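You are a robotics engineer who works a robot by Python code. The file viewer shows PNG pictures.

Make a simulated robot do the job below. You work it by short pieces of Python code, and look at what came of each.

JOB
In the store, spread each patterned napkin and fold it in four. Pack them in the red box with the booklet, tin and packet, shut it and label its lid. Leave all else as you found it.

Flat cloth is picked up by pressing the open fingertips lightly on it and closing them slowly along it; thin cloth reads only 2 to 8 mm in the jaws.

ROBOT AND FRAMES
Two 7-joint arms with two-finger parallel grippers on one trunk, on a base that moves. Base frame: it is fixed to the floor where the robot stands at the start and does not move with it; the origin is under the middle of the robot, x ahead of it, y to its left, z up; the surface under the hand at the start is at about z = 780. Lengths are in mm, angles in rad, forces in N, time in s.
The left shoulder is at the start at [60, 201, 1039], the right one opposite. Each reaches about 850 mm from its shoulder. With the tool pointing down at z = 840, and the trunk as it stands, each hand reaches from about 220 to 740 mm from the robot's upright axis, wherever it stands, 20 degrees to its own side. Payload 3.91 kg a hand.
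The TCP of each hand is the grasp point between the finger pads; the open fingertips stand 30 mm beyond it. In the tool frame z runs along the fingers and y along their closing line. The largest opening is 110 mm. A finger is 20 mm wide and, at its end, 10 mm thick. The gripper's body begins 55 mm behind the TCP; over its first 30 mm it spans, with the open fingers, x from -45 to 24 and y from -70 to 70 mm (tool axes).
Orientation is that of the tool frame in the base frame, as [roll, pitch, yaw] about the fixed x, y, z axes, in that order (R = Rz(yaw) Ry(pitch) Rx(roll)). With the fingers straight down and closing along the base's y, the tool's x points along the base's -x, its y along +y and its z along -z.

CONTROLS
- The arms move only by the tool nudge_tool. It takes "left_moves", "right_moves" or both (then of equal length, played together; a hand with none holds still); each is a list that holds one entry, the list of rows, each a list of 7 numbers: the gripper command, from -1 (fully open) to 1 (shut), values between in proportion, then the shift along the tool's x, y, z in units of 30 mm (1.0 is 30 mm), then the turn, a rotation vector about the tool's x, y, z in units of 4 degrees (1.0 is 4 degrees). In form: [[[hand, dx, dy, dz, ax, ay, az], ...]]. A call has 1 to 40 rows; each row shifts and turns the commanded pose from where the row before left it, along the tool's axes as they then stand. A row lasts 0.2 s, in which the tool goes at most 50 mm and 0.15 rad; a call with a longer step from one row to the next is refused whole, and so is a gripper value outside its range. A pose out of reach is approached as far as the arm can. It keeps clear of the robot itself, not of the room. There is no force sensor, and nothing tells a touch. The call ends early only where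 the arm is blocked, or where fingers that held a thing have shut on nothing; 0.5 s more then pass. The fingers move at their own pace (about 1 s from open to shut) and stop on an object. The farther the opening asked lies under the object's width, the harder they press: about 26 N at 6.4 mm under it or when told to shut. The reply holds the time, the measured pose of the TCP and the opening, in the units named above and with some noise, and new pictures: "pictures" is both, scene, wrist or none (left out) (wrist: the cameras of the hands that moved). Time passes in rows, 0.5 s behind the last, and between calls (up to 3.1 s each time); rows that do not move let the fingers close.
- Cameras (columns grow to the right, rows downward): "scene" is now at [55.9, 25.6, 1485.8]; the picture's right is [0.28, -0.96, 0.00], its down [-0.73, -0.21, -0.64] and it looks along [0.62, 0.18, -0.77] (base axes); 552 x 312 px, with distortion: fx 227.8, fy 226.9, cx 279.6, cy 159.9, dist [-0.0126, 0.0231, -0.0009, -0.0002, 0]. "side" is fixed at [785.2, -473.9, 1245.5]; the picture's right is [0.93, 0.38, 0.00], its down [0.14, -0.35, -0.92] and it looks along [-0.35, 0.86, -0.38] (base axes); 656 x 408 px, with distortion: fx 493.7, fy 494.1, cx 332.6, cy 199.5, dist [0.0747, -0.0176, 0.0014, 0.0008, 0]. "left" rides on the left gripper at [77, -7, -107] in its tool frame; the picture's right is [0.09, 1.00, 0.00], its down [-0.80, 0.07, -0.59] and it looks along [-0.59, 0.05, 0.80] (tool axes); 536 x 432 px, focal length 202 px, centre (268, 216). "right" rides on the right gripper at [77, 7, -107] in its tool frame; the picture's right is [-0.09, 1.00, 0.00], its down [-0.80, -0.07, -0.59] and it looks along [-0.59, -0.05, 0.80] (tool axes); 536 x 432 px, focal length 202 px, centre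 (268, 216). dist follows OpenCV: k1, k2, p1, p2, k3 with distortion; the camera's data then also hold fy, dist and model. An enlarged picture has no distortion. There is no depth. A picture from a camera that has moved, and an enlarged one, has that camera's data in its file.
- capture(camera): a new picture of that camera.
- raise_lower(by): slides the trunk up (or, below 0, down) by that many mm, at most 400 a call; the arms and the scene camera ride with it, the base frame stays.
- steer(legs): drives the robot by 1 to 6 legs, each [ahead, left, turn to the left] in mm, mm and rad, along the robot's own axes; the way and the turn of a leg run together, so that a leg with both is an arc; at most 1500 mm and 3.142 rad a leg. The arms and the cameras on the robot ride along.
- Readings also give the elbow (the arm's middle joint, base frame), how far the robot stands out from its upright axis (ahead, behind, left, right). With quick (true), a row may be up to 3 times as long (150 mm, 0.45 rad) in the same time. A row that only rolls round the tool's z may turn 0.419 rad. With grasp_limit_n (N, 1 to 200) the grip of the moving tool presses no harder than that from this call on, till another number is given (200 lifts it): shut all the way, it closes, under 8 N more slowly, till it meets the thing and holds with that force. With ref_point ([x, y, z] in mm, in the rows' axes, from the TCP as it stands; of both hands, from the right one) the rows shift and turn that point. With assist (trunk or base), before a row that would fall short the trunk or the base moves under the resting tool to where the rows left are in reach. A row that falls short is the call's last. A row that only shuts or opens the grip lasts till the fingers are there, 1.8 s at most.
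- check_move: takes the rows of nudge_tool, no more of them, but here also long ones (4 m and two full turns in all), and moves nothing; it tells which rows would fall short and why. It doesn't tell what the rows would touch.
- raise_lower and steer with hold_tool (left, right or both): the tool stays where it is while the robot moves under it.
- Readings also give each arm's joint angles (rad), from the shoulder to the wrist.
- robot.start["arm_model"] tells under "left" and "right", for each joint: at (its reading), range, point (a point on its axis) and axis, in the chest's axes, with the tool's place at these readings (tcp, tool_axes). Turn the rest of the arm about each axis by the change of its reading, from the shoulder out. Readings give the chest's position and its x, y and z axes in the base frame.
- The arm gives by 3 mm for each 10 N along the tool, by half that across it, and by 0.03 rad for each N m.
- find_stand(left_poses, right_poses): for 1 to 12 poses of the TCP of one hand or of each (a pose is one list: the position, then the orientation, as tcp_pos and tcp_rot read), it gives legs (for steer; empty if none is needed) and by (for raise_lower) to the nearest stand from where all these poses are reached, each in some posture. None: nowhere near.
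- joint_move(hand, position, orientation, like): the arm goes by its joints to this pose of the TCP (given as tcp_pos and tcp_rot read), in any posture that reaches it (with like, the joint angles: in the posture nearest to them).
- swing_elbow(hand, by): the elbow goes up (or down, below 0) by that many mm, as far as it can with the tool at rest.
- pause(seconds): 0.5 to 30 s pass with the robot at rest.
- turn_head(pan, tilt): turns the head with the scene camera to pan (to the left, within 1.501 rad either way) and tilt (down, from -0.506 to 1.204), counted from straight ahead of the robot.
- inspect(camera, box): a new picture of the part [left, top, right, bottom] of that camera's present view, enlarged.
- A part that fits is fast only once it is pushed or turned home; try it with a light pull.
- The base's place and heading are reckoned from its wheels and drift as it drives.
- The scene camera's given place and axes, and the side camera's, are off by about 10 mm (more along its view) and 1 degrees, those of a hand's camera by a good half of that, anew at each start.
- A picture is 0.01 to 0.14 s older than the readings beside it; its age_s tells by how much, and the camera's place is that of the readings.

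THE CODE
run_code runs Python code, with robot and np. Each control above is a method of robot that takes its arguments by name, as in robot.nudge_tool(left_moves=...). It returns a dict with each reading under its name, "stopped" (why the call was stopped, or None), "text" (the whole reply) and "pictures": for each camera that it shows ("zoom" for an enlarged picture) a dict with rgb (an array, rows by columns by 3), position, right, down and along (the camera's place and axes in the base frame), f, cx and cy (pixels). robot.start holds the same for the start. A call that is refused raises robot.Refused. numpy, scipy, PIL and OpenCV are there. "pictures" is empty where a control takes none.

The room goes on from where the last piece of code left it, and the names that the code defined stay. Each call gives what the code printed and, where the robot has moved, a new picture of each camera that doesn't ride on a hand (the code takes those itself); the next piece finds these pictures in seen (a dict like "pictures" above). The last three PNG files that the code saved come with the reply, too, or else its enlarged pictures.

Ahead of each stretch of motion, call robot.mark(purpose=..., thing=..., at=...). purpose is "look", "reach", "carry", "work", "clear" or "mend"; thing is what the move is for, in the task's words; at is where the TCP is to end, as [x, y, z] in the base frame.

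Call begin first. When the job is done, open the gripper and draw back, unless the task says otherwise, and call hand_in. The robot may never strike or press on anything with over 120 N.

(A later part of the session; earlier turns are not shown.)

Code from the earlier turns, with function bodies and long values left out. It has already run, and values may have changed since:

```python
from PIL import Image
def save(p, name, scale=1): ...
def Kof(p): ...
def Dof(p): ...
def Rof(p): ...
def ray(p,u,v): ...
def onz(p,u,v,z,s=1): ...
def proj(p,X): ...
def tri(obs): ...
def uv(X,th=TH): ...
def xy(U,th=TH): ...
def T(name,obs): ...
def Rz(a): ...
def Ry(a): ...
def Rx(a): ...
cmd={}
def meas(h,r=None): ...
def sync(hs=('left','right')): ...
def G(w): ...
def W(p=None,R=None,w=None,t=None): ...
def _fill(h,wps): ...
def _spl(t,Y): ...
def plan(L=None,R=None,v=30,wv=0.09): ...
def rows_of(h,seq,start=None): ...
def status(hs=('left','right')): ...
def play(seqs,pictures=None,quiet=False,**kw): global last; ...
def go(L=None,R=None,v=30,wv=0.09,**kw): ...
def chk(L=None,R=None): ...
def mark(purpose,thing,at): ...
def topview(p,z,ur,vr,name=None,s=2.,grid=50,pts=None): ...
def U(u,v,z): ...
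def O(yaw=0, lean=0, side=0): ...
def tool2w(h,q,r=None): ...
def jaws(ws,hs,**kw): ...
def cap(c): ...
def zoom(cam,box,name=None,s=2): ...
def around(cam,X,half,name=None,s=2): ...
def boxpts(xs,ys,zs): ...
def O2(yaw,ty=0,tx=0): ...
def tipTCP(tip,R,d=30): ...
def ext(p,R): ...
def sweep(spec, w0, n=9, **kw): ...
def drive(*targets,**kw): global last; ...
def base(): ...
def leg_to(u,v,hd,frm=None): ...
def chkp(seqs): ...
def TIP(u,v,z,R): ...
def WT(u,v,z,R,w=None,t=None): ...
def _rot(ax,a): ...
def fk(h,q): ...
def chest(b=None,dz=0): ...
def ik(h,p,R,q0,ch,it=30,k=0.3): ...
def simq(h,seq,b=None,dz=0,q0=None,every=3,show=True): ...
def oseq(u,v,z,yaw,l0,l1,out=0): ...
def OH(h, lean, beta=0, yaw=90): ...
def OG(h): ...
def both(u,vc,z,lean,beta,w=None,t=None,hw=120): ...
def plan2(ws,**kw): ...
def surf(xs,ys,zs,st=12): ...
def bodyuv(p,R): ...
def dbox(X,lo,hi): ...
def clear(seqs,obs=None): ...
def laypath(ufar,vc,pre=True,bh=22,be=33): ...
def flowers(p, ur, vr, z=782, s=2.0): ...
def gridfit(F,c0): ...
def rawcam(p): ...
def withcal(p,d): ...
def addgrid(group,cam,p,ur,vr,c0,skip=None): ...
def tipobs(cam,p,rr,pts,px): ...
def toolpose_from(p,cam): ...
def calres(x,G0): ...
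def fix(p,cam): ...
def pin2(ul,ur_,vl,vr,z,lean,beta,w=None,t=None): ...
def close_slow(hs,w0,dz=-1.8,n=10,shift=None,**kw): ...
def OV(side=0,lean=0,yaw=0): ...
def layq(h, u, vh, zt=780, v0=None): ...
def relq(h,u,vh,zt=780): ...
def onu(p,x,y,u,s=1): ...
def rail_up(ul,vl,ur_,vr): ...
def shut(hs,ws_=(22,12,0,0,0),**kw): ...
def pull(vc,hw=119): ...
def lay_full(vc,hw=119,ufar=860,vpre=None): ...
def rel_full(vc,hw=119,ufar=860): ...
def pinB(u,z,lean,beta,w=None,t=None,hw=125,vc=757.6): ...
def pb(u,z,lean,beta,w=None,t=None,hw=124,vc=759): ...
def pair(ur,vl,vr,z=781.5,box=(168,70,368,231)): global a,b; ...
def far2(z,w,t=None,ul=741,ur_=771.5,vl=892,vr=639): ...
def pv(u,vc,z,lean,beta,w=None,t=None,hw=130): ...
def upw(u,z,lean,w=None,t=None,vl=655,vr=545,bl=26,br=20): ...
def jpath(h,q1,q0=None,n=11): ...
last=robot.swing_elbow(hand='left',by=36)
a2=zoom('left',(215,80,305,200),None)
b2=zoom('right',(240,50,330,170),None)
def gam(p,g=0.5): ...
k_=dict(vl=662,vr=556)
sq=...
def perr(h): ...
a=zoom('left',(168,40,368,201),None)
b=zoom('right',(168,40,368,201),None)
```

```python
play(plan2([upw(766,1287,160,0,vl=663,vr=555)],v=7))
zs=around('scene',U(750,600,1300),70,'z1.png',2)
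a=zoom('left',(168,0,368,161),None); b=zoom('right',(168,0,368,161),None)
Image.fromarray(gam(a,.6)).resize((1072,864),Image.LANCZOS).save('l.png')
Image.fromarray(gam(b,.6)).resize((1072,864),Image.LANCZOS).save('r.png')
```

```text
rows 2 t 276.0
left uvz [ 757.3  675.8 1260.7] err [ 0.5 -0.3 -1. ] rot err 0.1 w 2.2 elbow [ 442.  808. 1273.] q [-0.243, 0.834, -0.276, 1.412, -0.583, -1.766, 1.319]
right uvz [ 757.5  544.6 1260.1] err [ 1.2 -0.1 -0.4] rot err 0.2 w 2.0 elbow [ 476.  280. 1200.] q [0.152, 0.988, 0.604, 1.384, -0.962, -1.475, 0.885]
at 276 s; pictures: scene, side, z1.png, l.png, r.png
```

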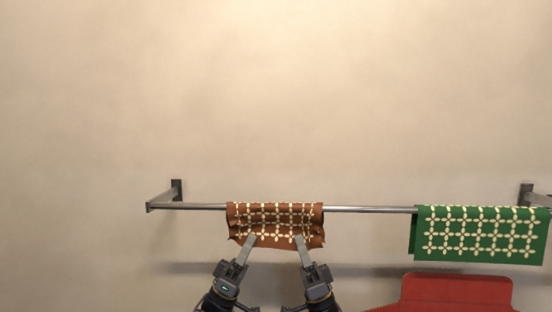

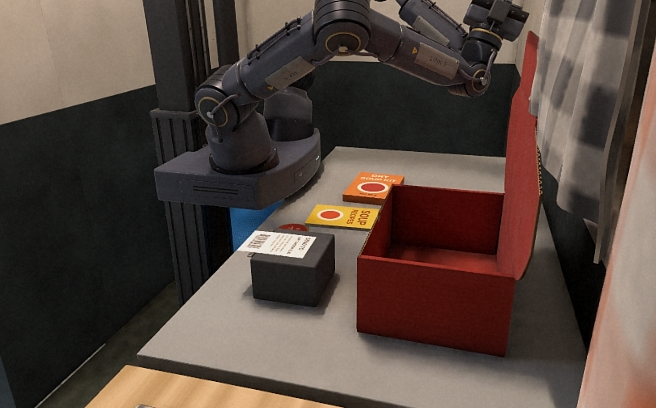

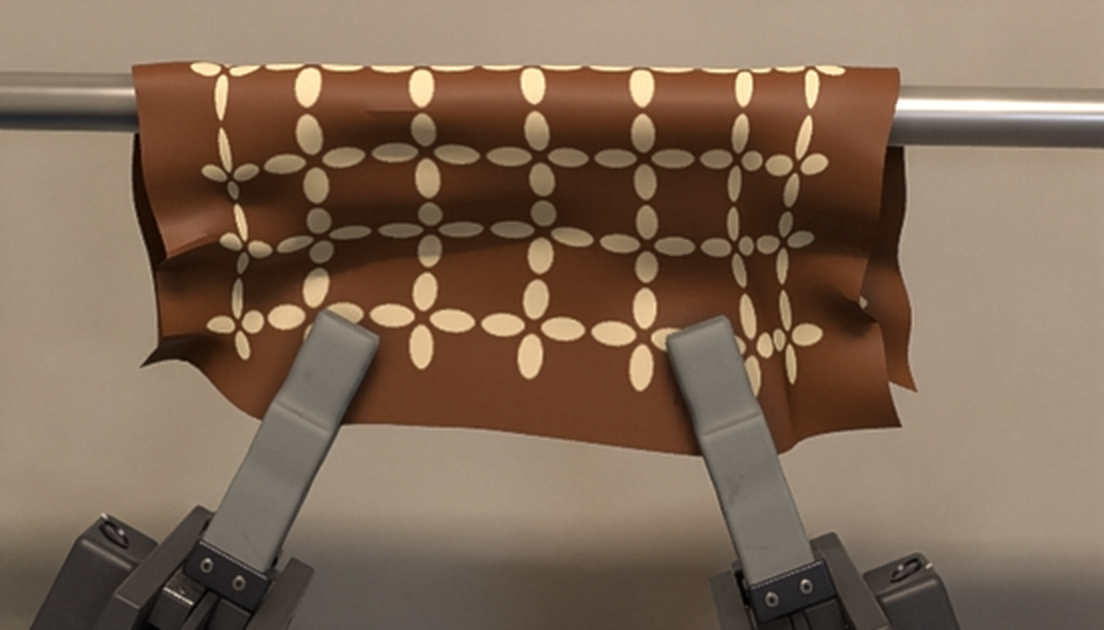

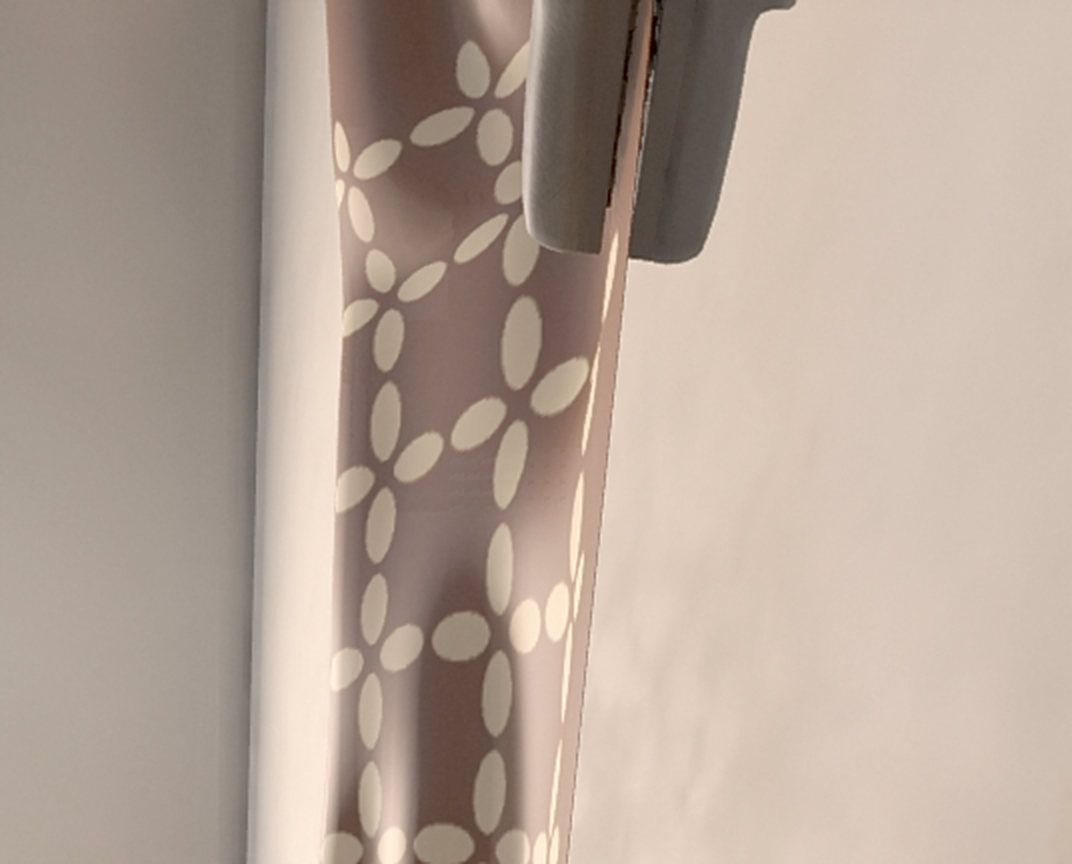

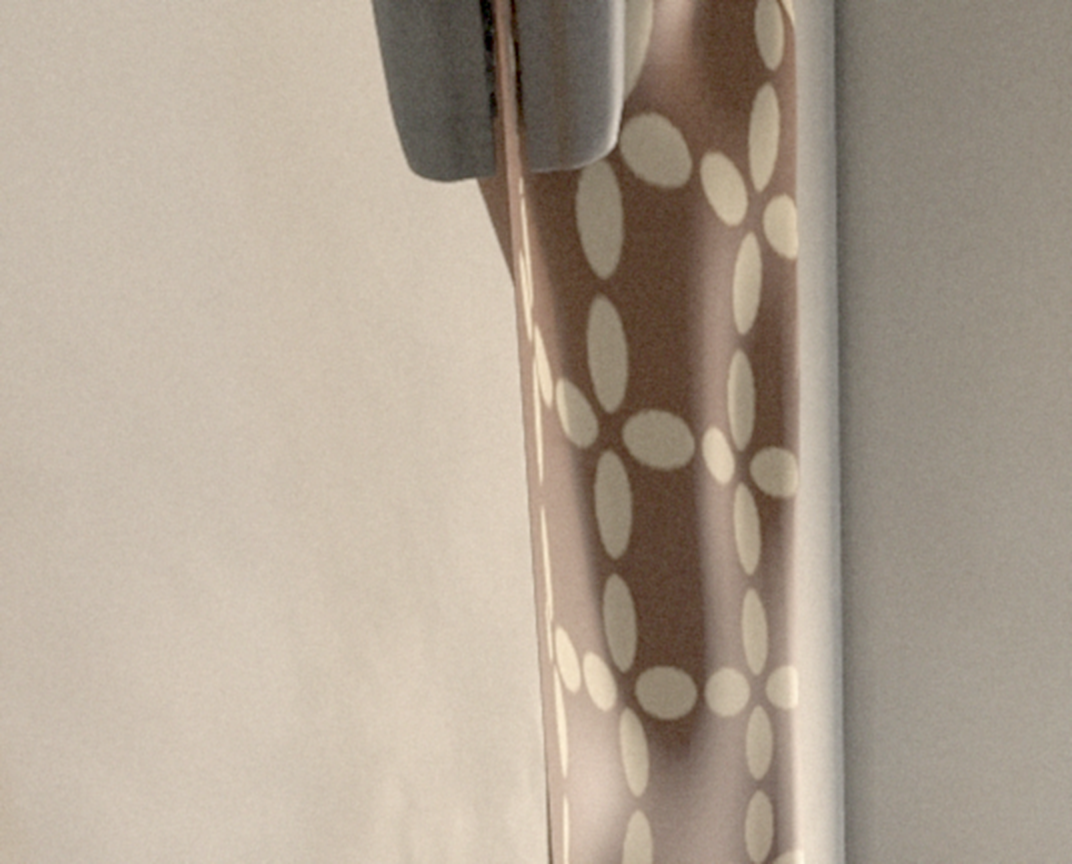

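```python
mark('mend','brown patterned napkin',TIP(752,730,1220,OH('left',160,22)))
sq=plan2([upw(762,1285,160,34,t=2.5,vl=663,vr=555),upw(748,1235,160,62,vl=680,vr=540,bl=25,br=17),upw(750,1218,160,76,vl=730,vr=485,bl=22,br=12)],v=22)
clear(sq)
if 'every row' in chkp(sq): play(sq)
zs=around('scene',U(750,605,1300),70,'z1.png',2)
a=zoom('left',(148,20,388,213),None); b=zoom('right',(148,20,388,213),None)
Image.fromarray(gam(a,.6)).resize((1072,864),Image.LANCZOS).save('l.png')
Image.fromarray(gam(b,.6)).resize((1072,864),Image.LANCZOS).save('r.png')
```

```text
left clearance {}
  right clearance {'wingL': (30, 7)}
8 rows: every row is in reach
rows 8 t 283.3
left uvz [ 741.   740.9 1191.4] err [ 0.5 -0.4 -0.5] rot err 0.2 w 76.4 elbow [ 462.  850. 1242.] q [-0.038, 0.89, -0.187, 1.501, -0.663, -1.965, 1.281]
right uvz [ 741.2  478.6 1189.6] err [ 1.3 -0.2 -0.8] rot err 0.3 w 75.9 elbow [ 480.  247. 1162.] q [0.293, 1.07, 0.592, 1.494, -0.991, -1.717, 0.853]
at 283 s; pictures: scene, side, z1.png, l.png, r.png
```

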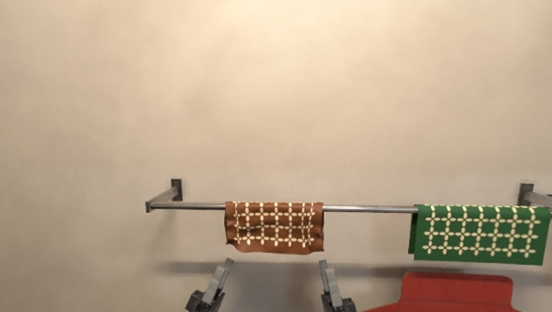

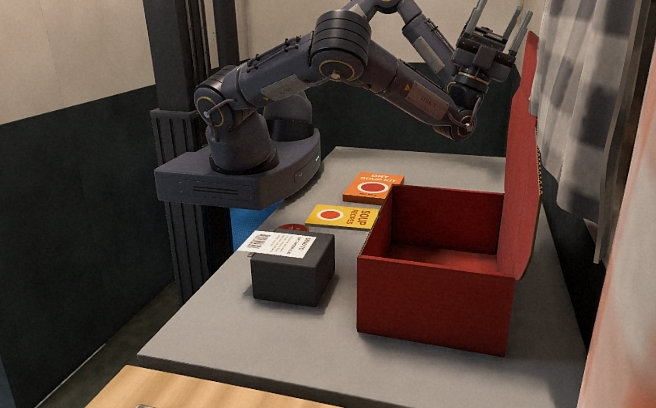

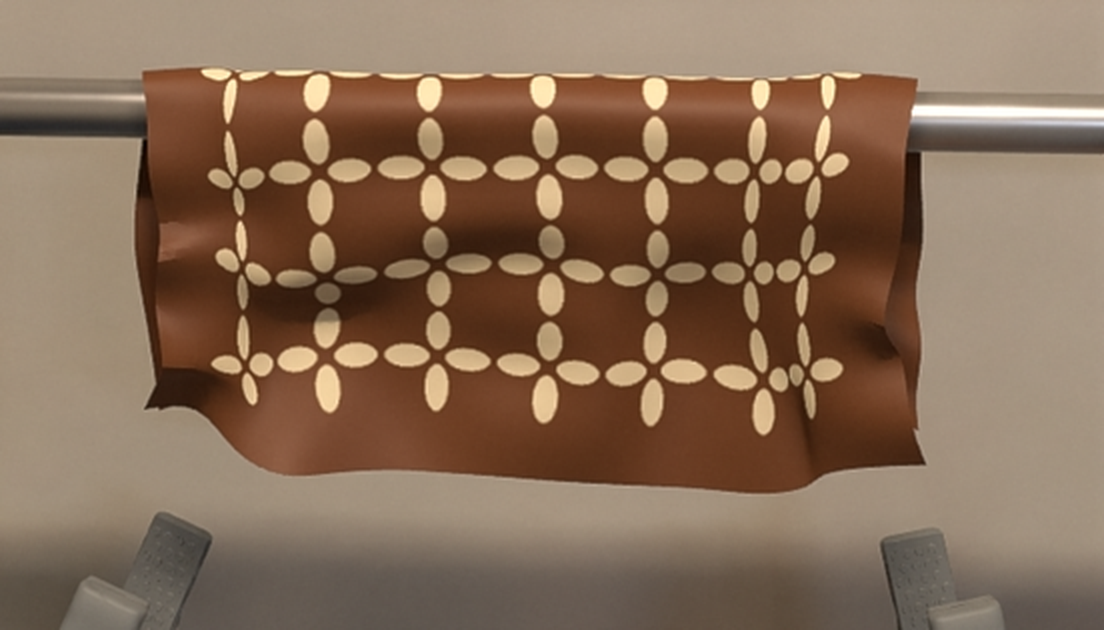

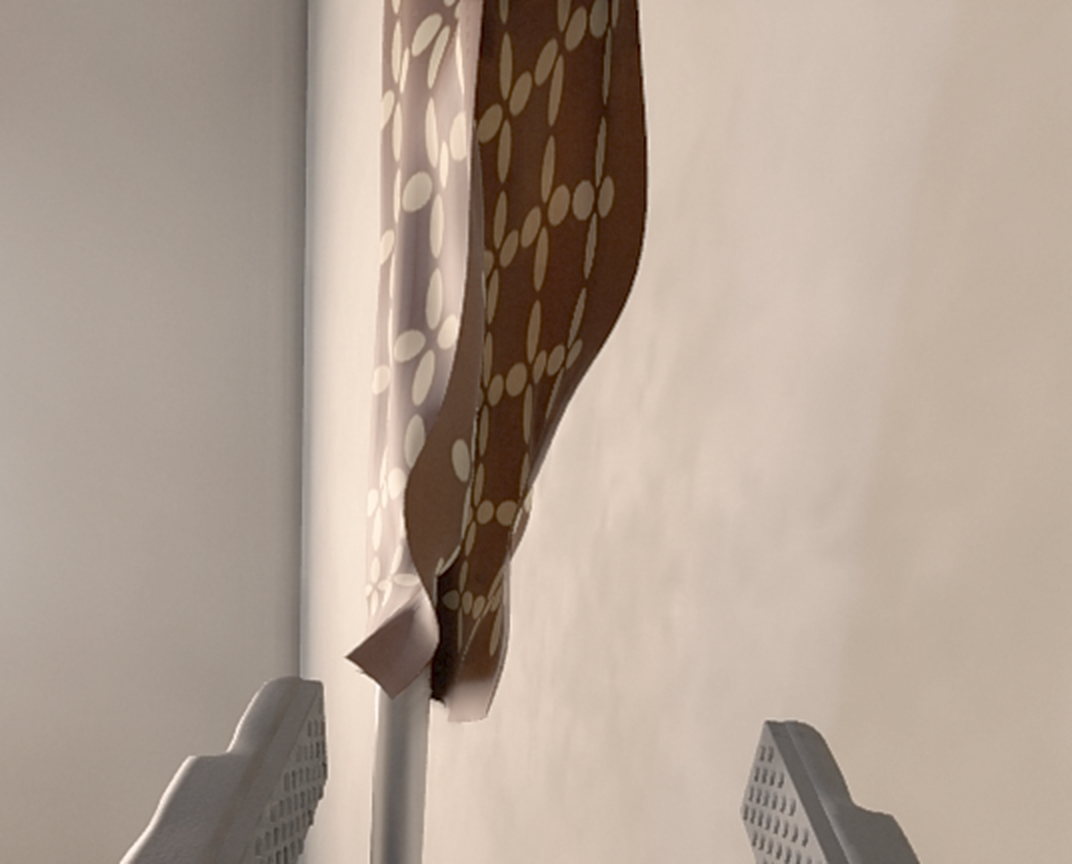

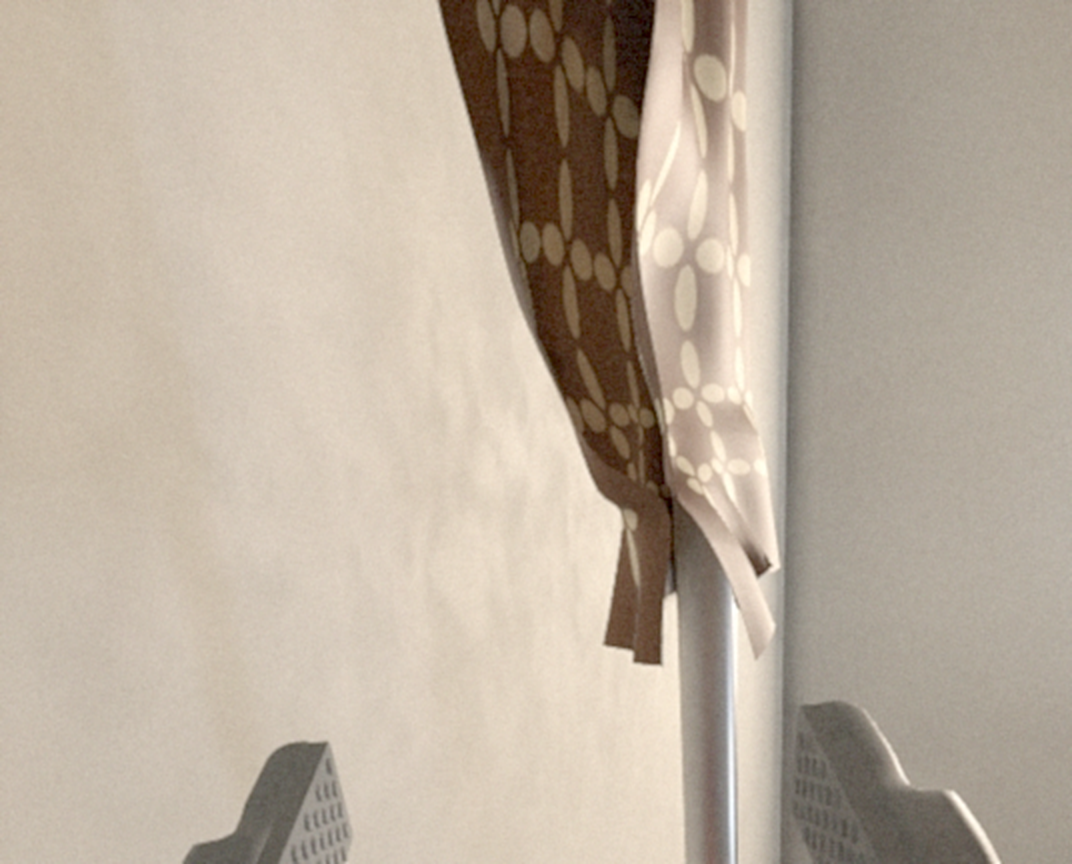

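```python
T('front L',[(zs,145,409,2),(a,346,657,2)])
T('front L b',[(zs,160,372,2),(a,392,699,2)])
T('front R',[(zs,926,464,2),(b,757,658,2)])
T('back R',[(zs,917,428,2),(b,661,664,2)])
T('back R2',[(zs,917,428,2),(b,634,662,2)])
for y in (360,385,405):
    T('back L %d'%y,[(zs,160,y,2),(a,449,721,2)]); T('  alt',[(zs,160,y,2),(a,487,719,2)])
z1=around('scene',U(755,725,1290),22,'z1.png',2); z2=around('scene',U(755,485,1280),22,'z2.png',2)
a2=zoom('left',(215,130,285,190),None); Image.fromarray(gam(a2,.6)).resize((1072,864),Image.LANCZOS).save('l.png')
```

```text
front L [ 639.6  798.8 1283.8] uv [ 725.9  721.2 1283.8] [2.7, 2.7]
front L b [ 652.6  804.4 1287.4] uv [ 739.4  725.4 1287.4] [2.6, 2.6]
front R [ 666.8  574.3 1267.5] uv [ 727.5  495.2 1267.5] [0.2, 0.2]
back R [ 686.7  575.6 1267.4] uv [ 747.4  494.2 1267.4] [0.3, 0.3]
back R2 [ 691.6  576.2 1264.8] uv [ 752.4  494.2 1264.8] [0.7, 0.7]
back L 360 [ 665.8  809.8 1283.8] uv [ 753.2  729.2 1283.8] [2.9, 2.9]
  alt [ 673.8  811.  1279.8] uv [ 761.3  729.5 1279.8] [1.2, 1.2]
back L 385 [ 663.8  809.1 1276.8] uv [ 751.1  728.8 1276.8] [2.8, 2.8]
  alt [ 671.4  810.3 1272.8] uv [ 758.8  729.1 1272.8] [1.1, 1.1]
back L 405 [ 662.1  808.5 1271.1] uv [ 749.4  728.4 1271.1] [2.6, 2.6]
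  alt [ 669.5  809.7 1267.2] uv [ 756.9  728.7 1267.2] [1.0, 1.0]
at 283 s; pictures: z1.png, z2.png, l.png
```

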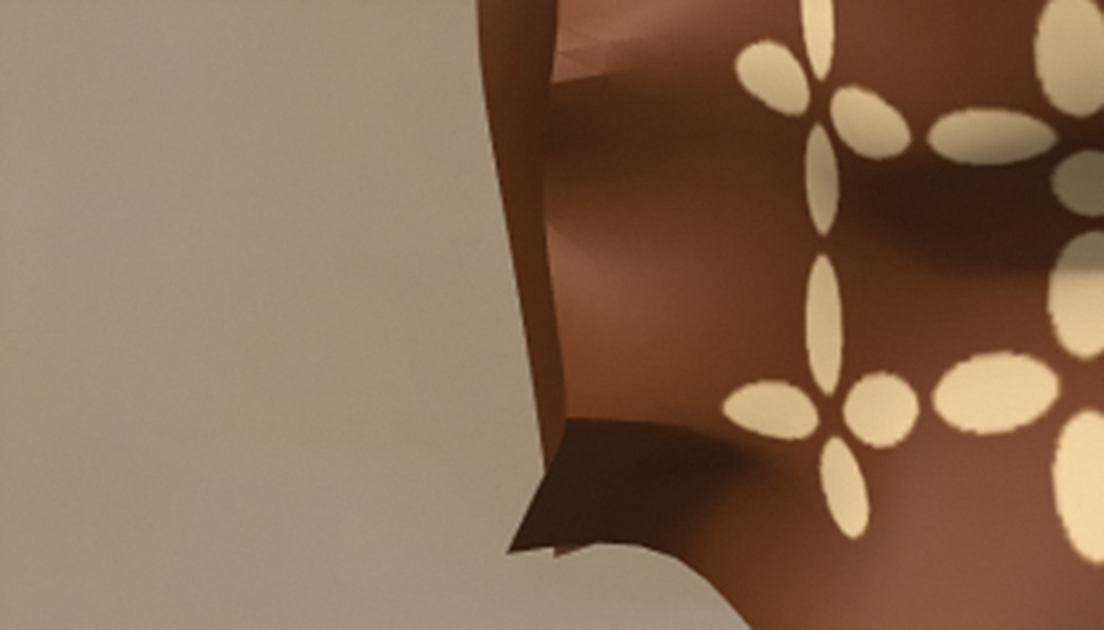

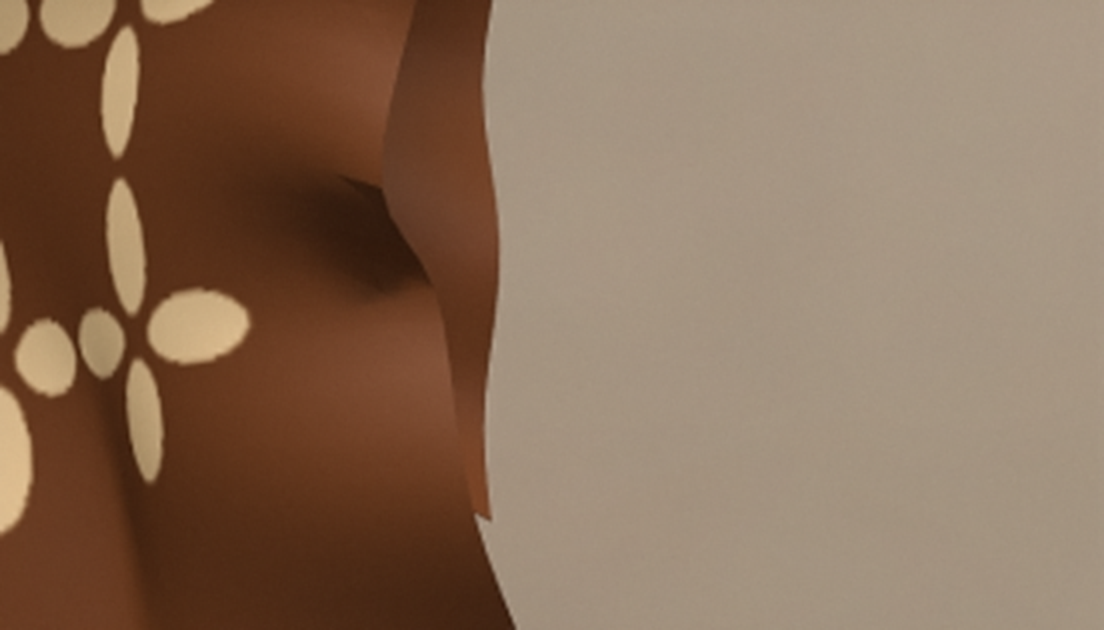

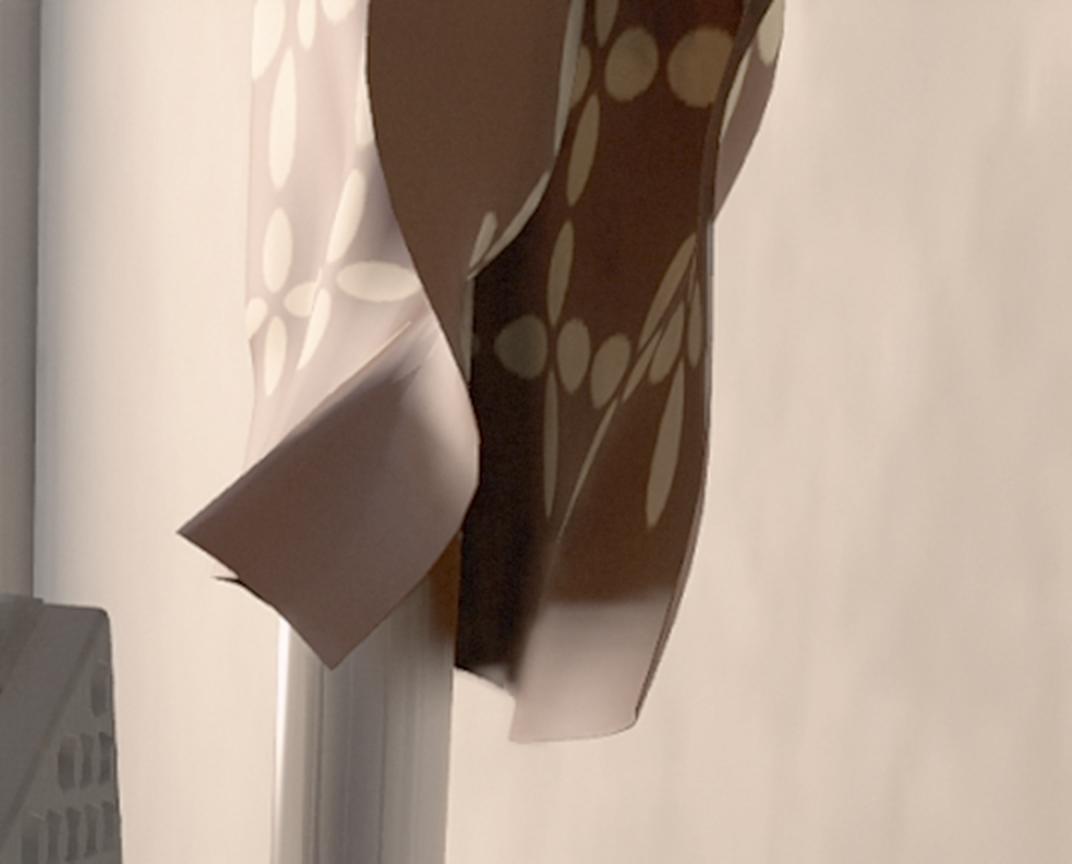

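```python
def cor(ul,vl,zl,ur_,vr,zr,w=None,t=None,lean=160,bl=22,br=12):
    return {'left':WT(ul,vl,zl,OH('left',lean,bl),w,t),'right':WT(ur_,vr,zr,OH('right',lean,br),w,t)}
mark('mend','brown patterned napkin',TIP(750,716,1292,OH('left',160,22)))
sq=plan2([cor(732,726,1255,730,499,1250,66),cor(743,716,1292,741,506,1285,64),cor(747,716,1292,744,506,1285,30,t=2.5),cor(750,716,1292,746,506,1285,0,t=2)],v=16)
for h in sq: sq[h].append(sq[h][-1])
clear(sq)
if 'every row' in chkp(sq): play(sq)
zs=around('scene',U(750,605,1300),70,'z1.png',2)
a=zoom('left',(188,60,348,189),None); b=zoom('right',(188,60,348,189),None)
Image.fromarray(gam(a,.6)).resize((1072,864),Image.LANCZOS).save('l.png')
Image.fromarray(gam(b,.6)).resize((1072,864),Image.LANCZOS).save('r.png')
```

```text
left clearance {}
  right clearance {'wingL': (35, 0)}
11 rows: every row is in reach
rows 11 t 285.6
left uvz [ 740.8  726.6 1264.7] err [ 0.3 -0.6 -1.2] rot err 0.3 w 2.0 elbow [ 429.  864. 1274.] q [-0.038, 0.747, -0.058, 1.501, -0.689, -1.772, 1.271]
right uvz [ 736.8  499.6 1257. ] err [ 0.8 -0.2 -0.4] rot err 0.4 w 2.0 elbow [ 465.  255. 1198.] q [0.241, 0.96, 0.66, 1.506, -0.895, -1.602, 0.836]
at 286 s; pictures: scene, side, z1.png, l.png, r.png
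```

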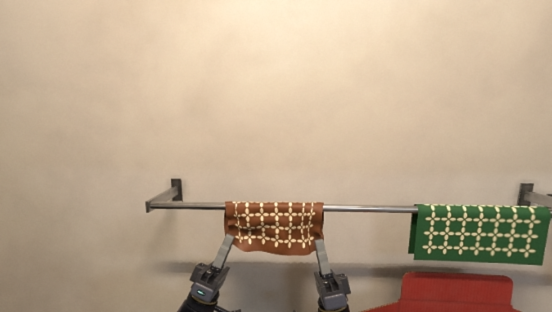

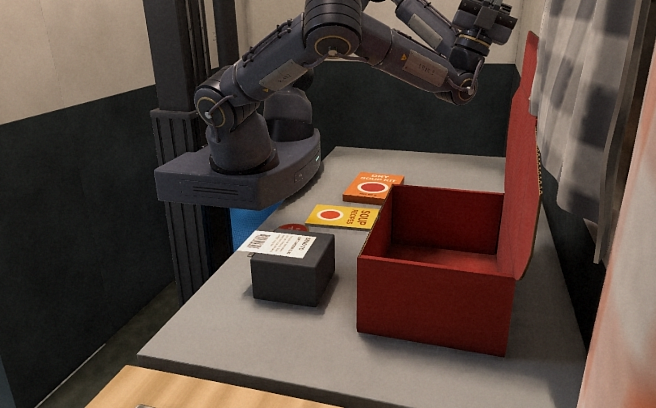

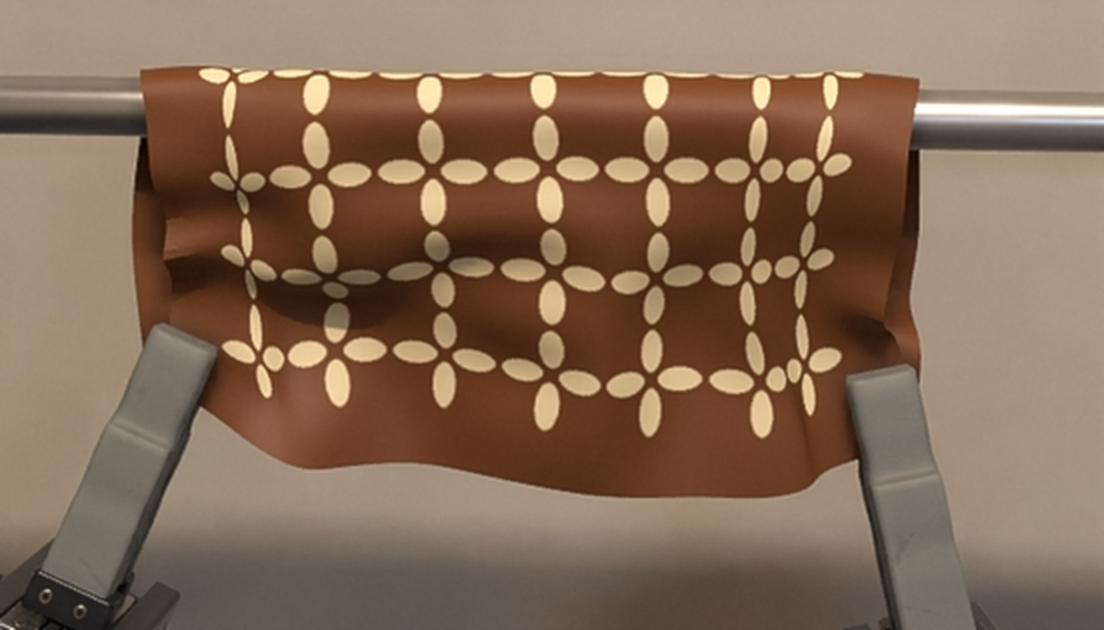

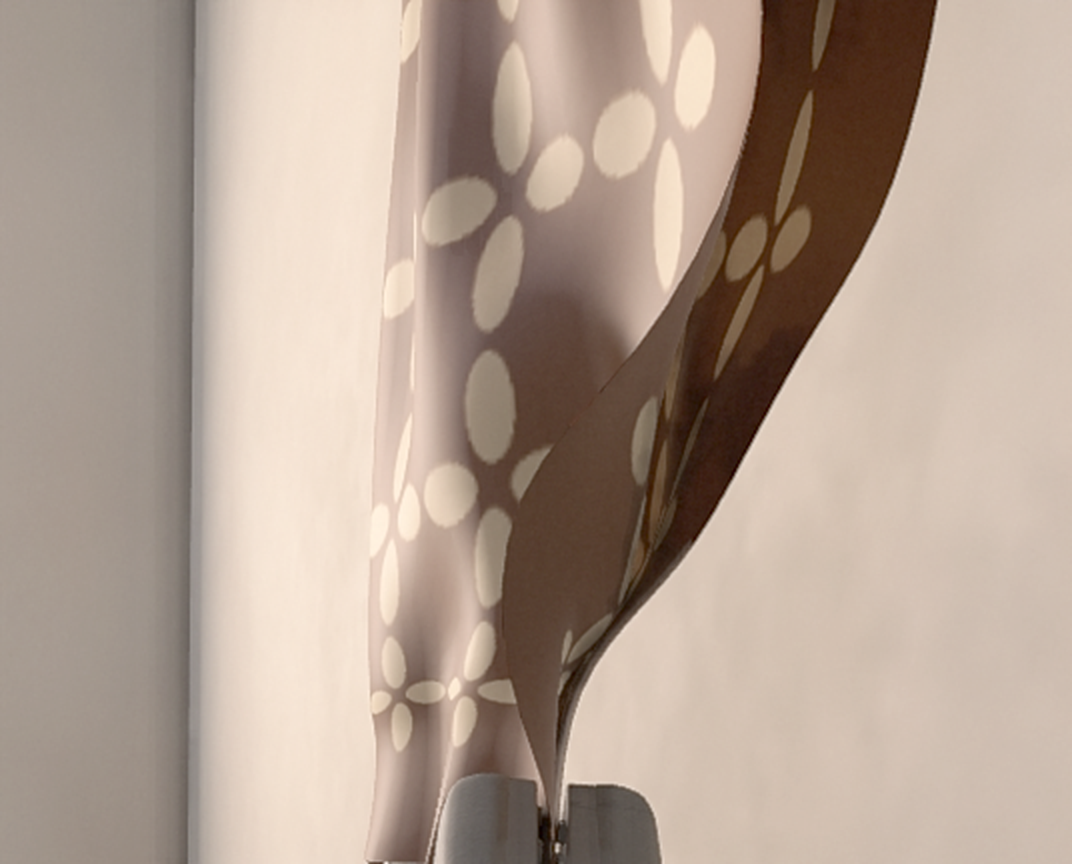

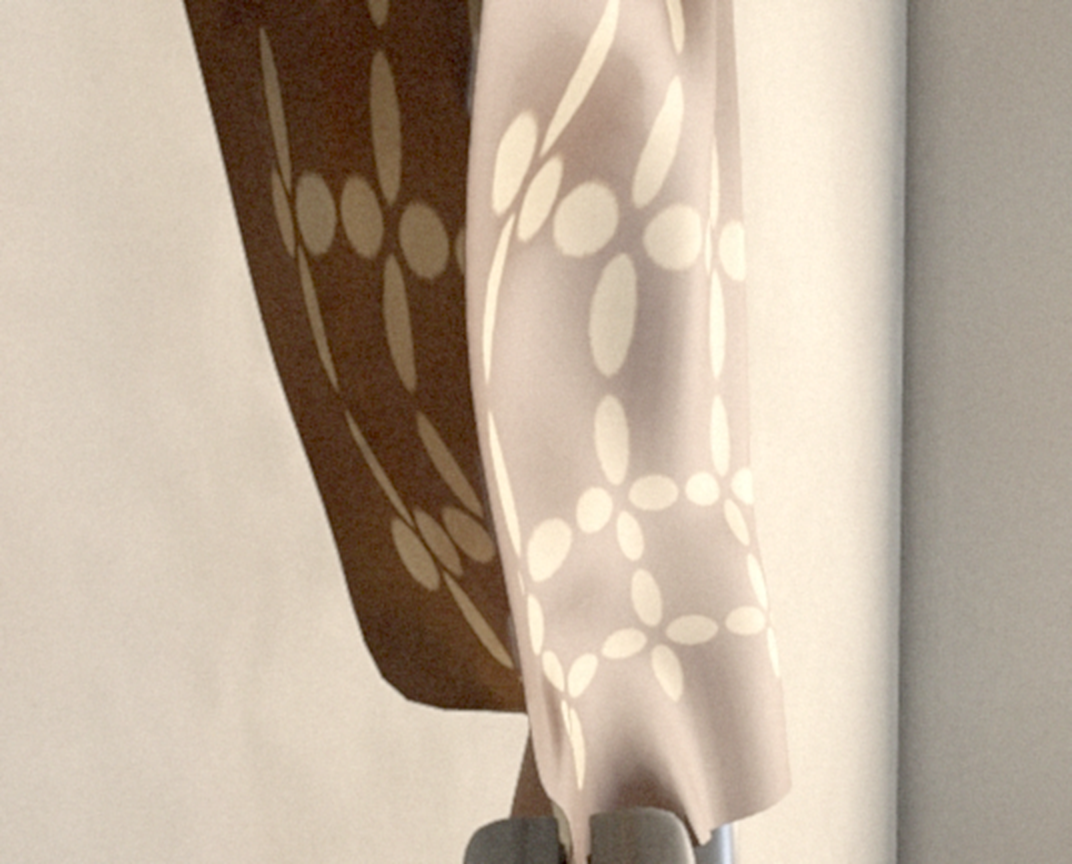

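```python
mark('mend','brown patterned napkin',TIP(759,739,1265,OH('left',160,22)))
play(plan2([cor(755,730,1285,753,493,1281,0),cor(758,735,1275,757,487,1273,0)],v=8),quiet=True)
print([perr(h) for h in ('left','right')],last['left_grip_width'],last['right_grip_width'])
zs=around('scene',U(750,611,1300),70,'z1.png',2)
```

```text
[array([ 0.2, -1.7,  0.7]), array([0.7, 1.1, 0.8])] 2.0 2.0
at 287 s; pictures: scene, side, z1.png
```

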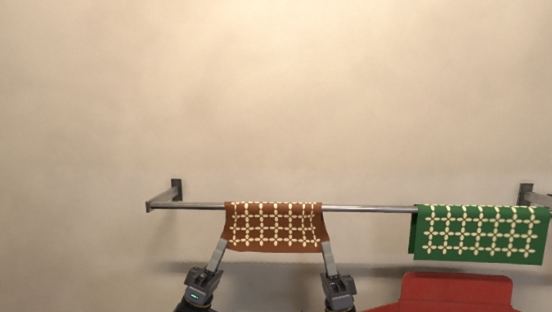

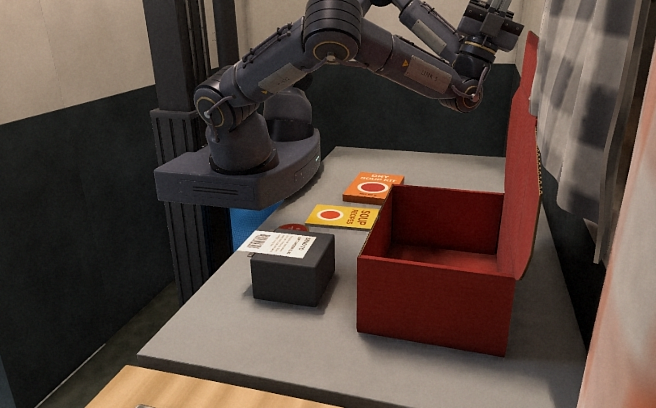

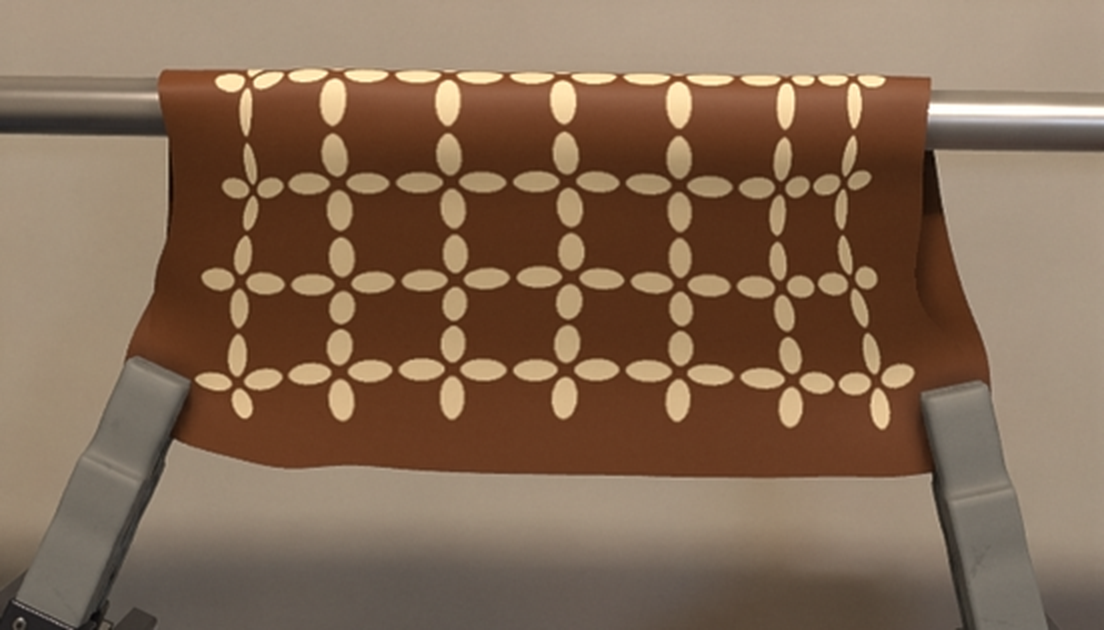

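```python
play(plan2([cor(759,739,1273,758,482,1271,0)],v=5),quiet=True)
print([perr(h) for h in ('left','right')],last['left_grip_width'],last['right_grip_width'])
zs=around('scene',U(750,611,1300),70,'z1.png',2)
def onuu(p,x,y,u,s=2):
    o,d=ray(p,(x+.5)/s-.5,(y+.5)/s-.5); o=uv(o); d=uv(d*1000)/1000; return (o+d*(u-o[0])/d[0]).round(1)
a=zoom('left',(188,60,348,189),None); b=zoom('right',(188,60,348,189),None)
Image.fromarray(gam(a,.6)).resize((1072,864),Image.LANCZOS).save('l.png')
Image.fromarray(gam(b,.6)).resize((1072,864),Image.LANCZOS).save('r.png')
print(onuu(zs,160,100,750),onuu(zs,930,100,750))
```

```text
[array([ 0. , -2.9,  1.4]), array([0.3, 2. , 1.2])] 2.0 2.0
[ 750.   729.7 1368.6] [ 750.   500.2 1370.3]
at 288 s; pictures: scene, side, z1.png, l.png, r.png
```

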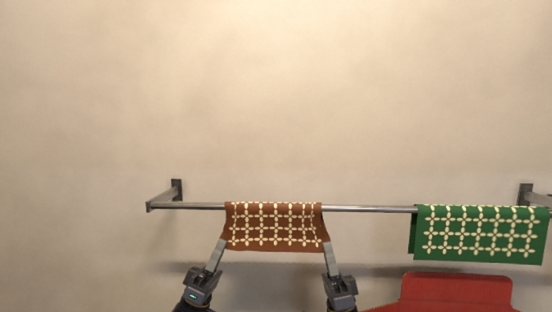

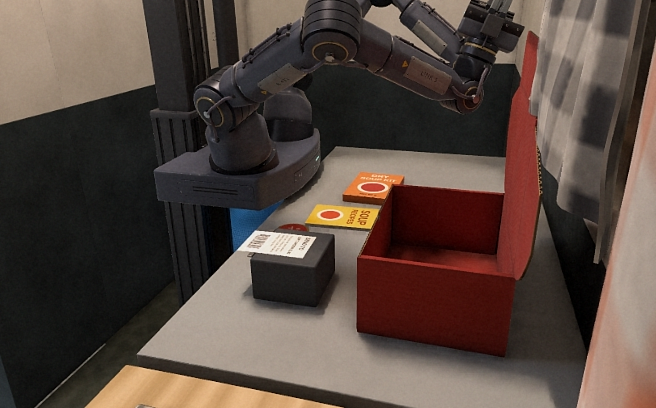

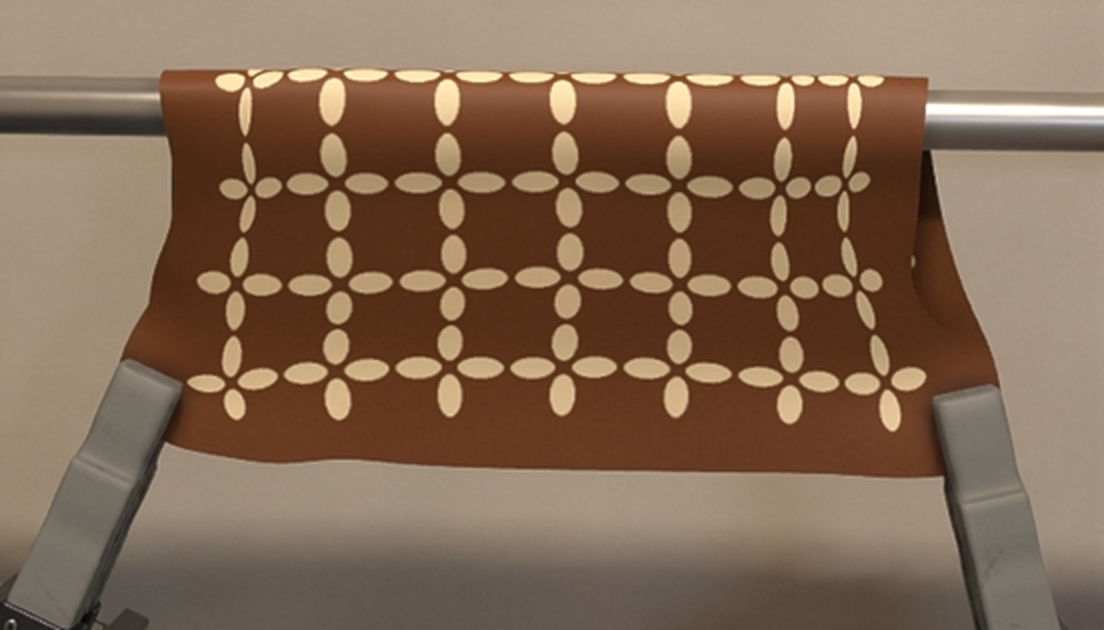

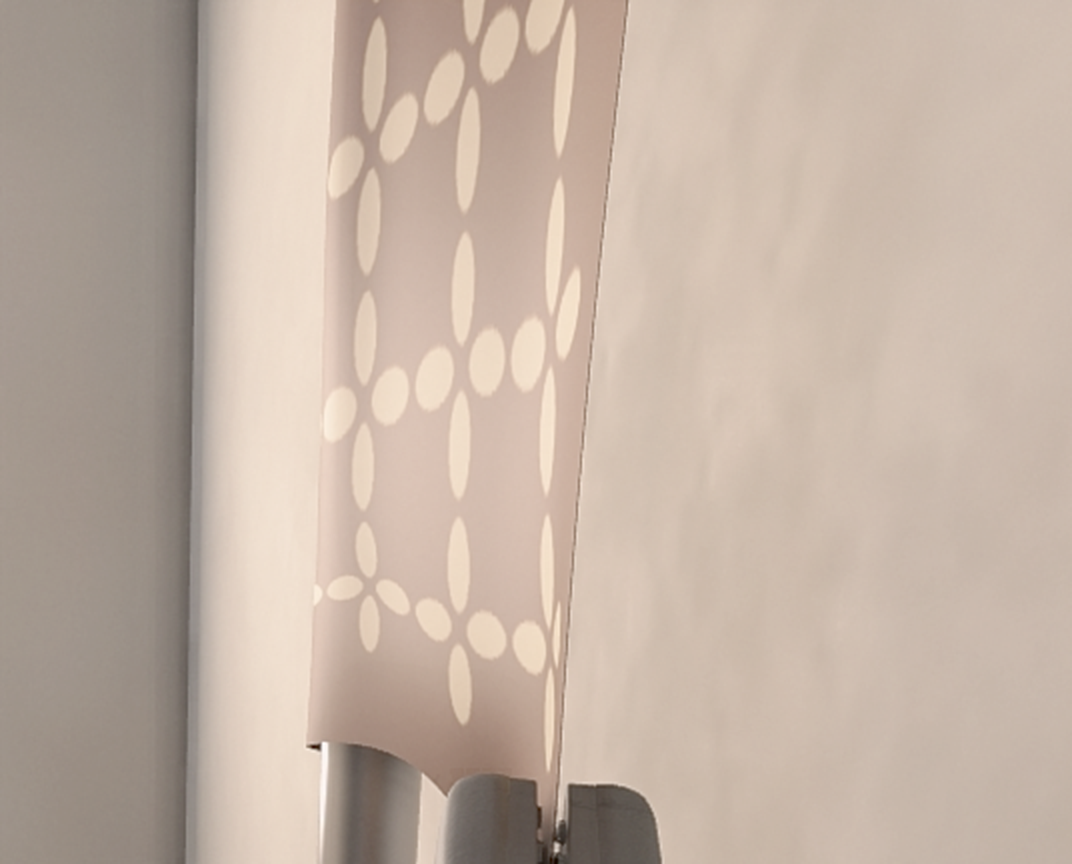

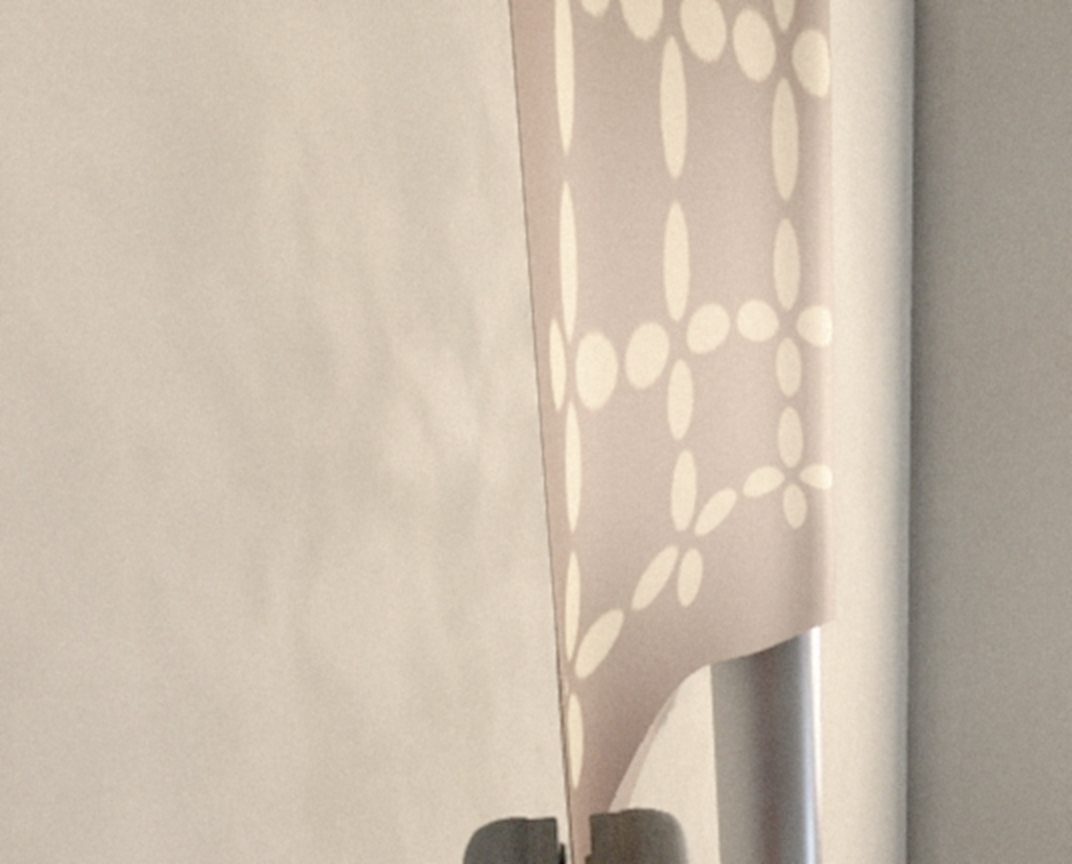

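```python
mark('mend','brown patterned napkin',TIP(755,748,1315,OH('left',138,45)))
sq=plan2([cor(758,735,1275,757,486,1273,0,t=1),cor(757,737,1274,756,484,1272,44,t=2.5),cor(753,765,1275,752,457,1273,58,lean=152,bl=30,br=24),
          cor(752,758,1318,752,468,1318,60,lean=138,bl=45,br=45)],v=22,wv=0.11)
clear(sq)
if 'every row' in chkp(sq): play(sq)
zs=around('scene',U(750,611,1300),80,'z1.png',2)
a=zoom('left',(168,50,368,211),None); b=zoom('right',(168,50,368,211),None)
Image.fromarray(gam(a,.6)).resize((1072,864),Image.LANCZOS).save('l.png')
Image.fromarray(gam(b,.6)).resize((1072,864),Image.LANCZOS).save('r.png')
```

```text
left clearance {}
  right clearance {'wingL': (18, 4)}
10 rows: every row is in reach
rows 10 t 290.8
left uvz [ 738.1  779.  1301.5] err [ 0.3 -0.2 -0.7] rot err 0.2 w 60.5 elbow [ 354.  893. 1320.] q [0.012, 0.475, -0.23, 1.454, -1.131, -1.422, 1.869]
right uvz [ 738.6  446.2 1302. ] err [ 0.7 -0.6 -0.2] rot err 0.4 w 58.5 elbow [ 351.  223. 1291.] q [0.396, 0.52, 0.503, 1.504, -1.293, -1.096, 1.672]
at 291 s; pictures: scene, side, z1.png, l.png, r.png
```

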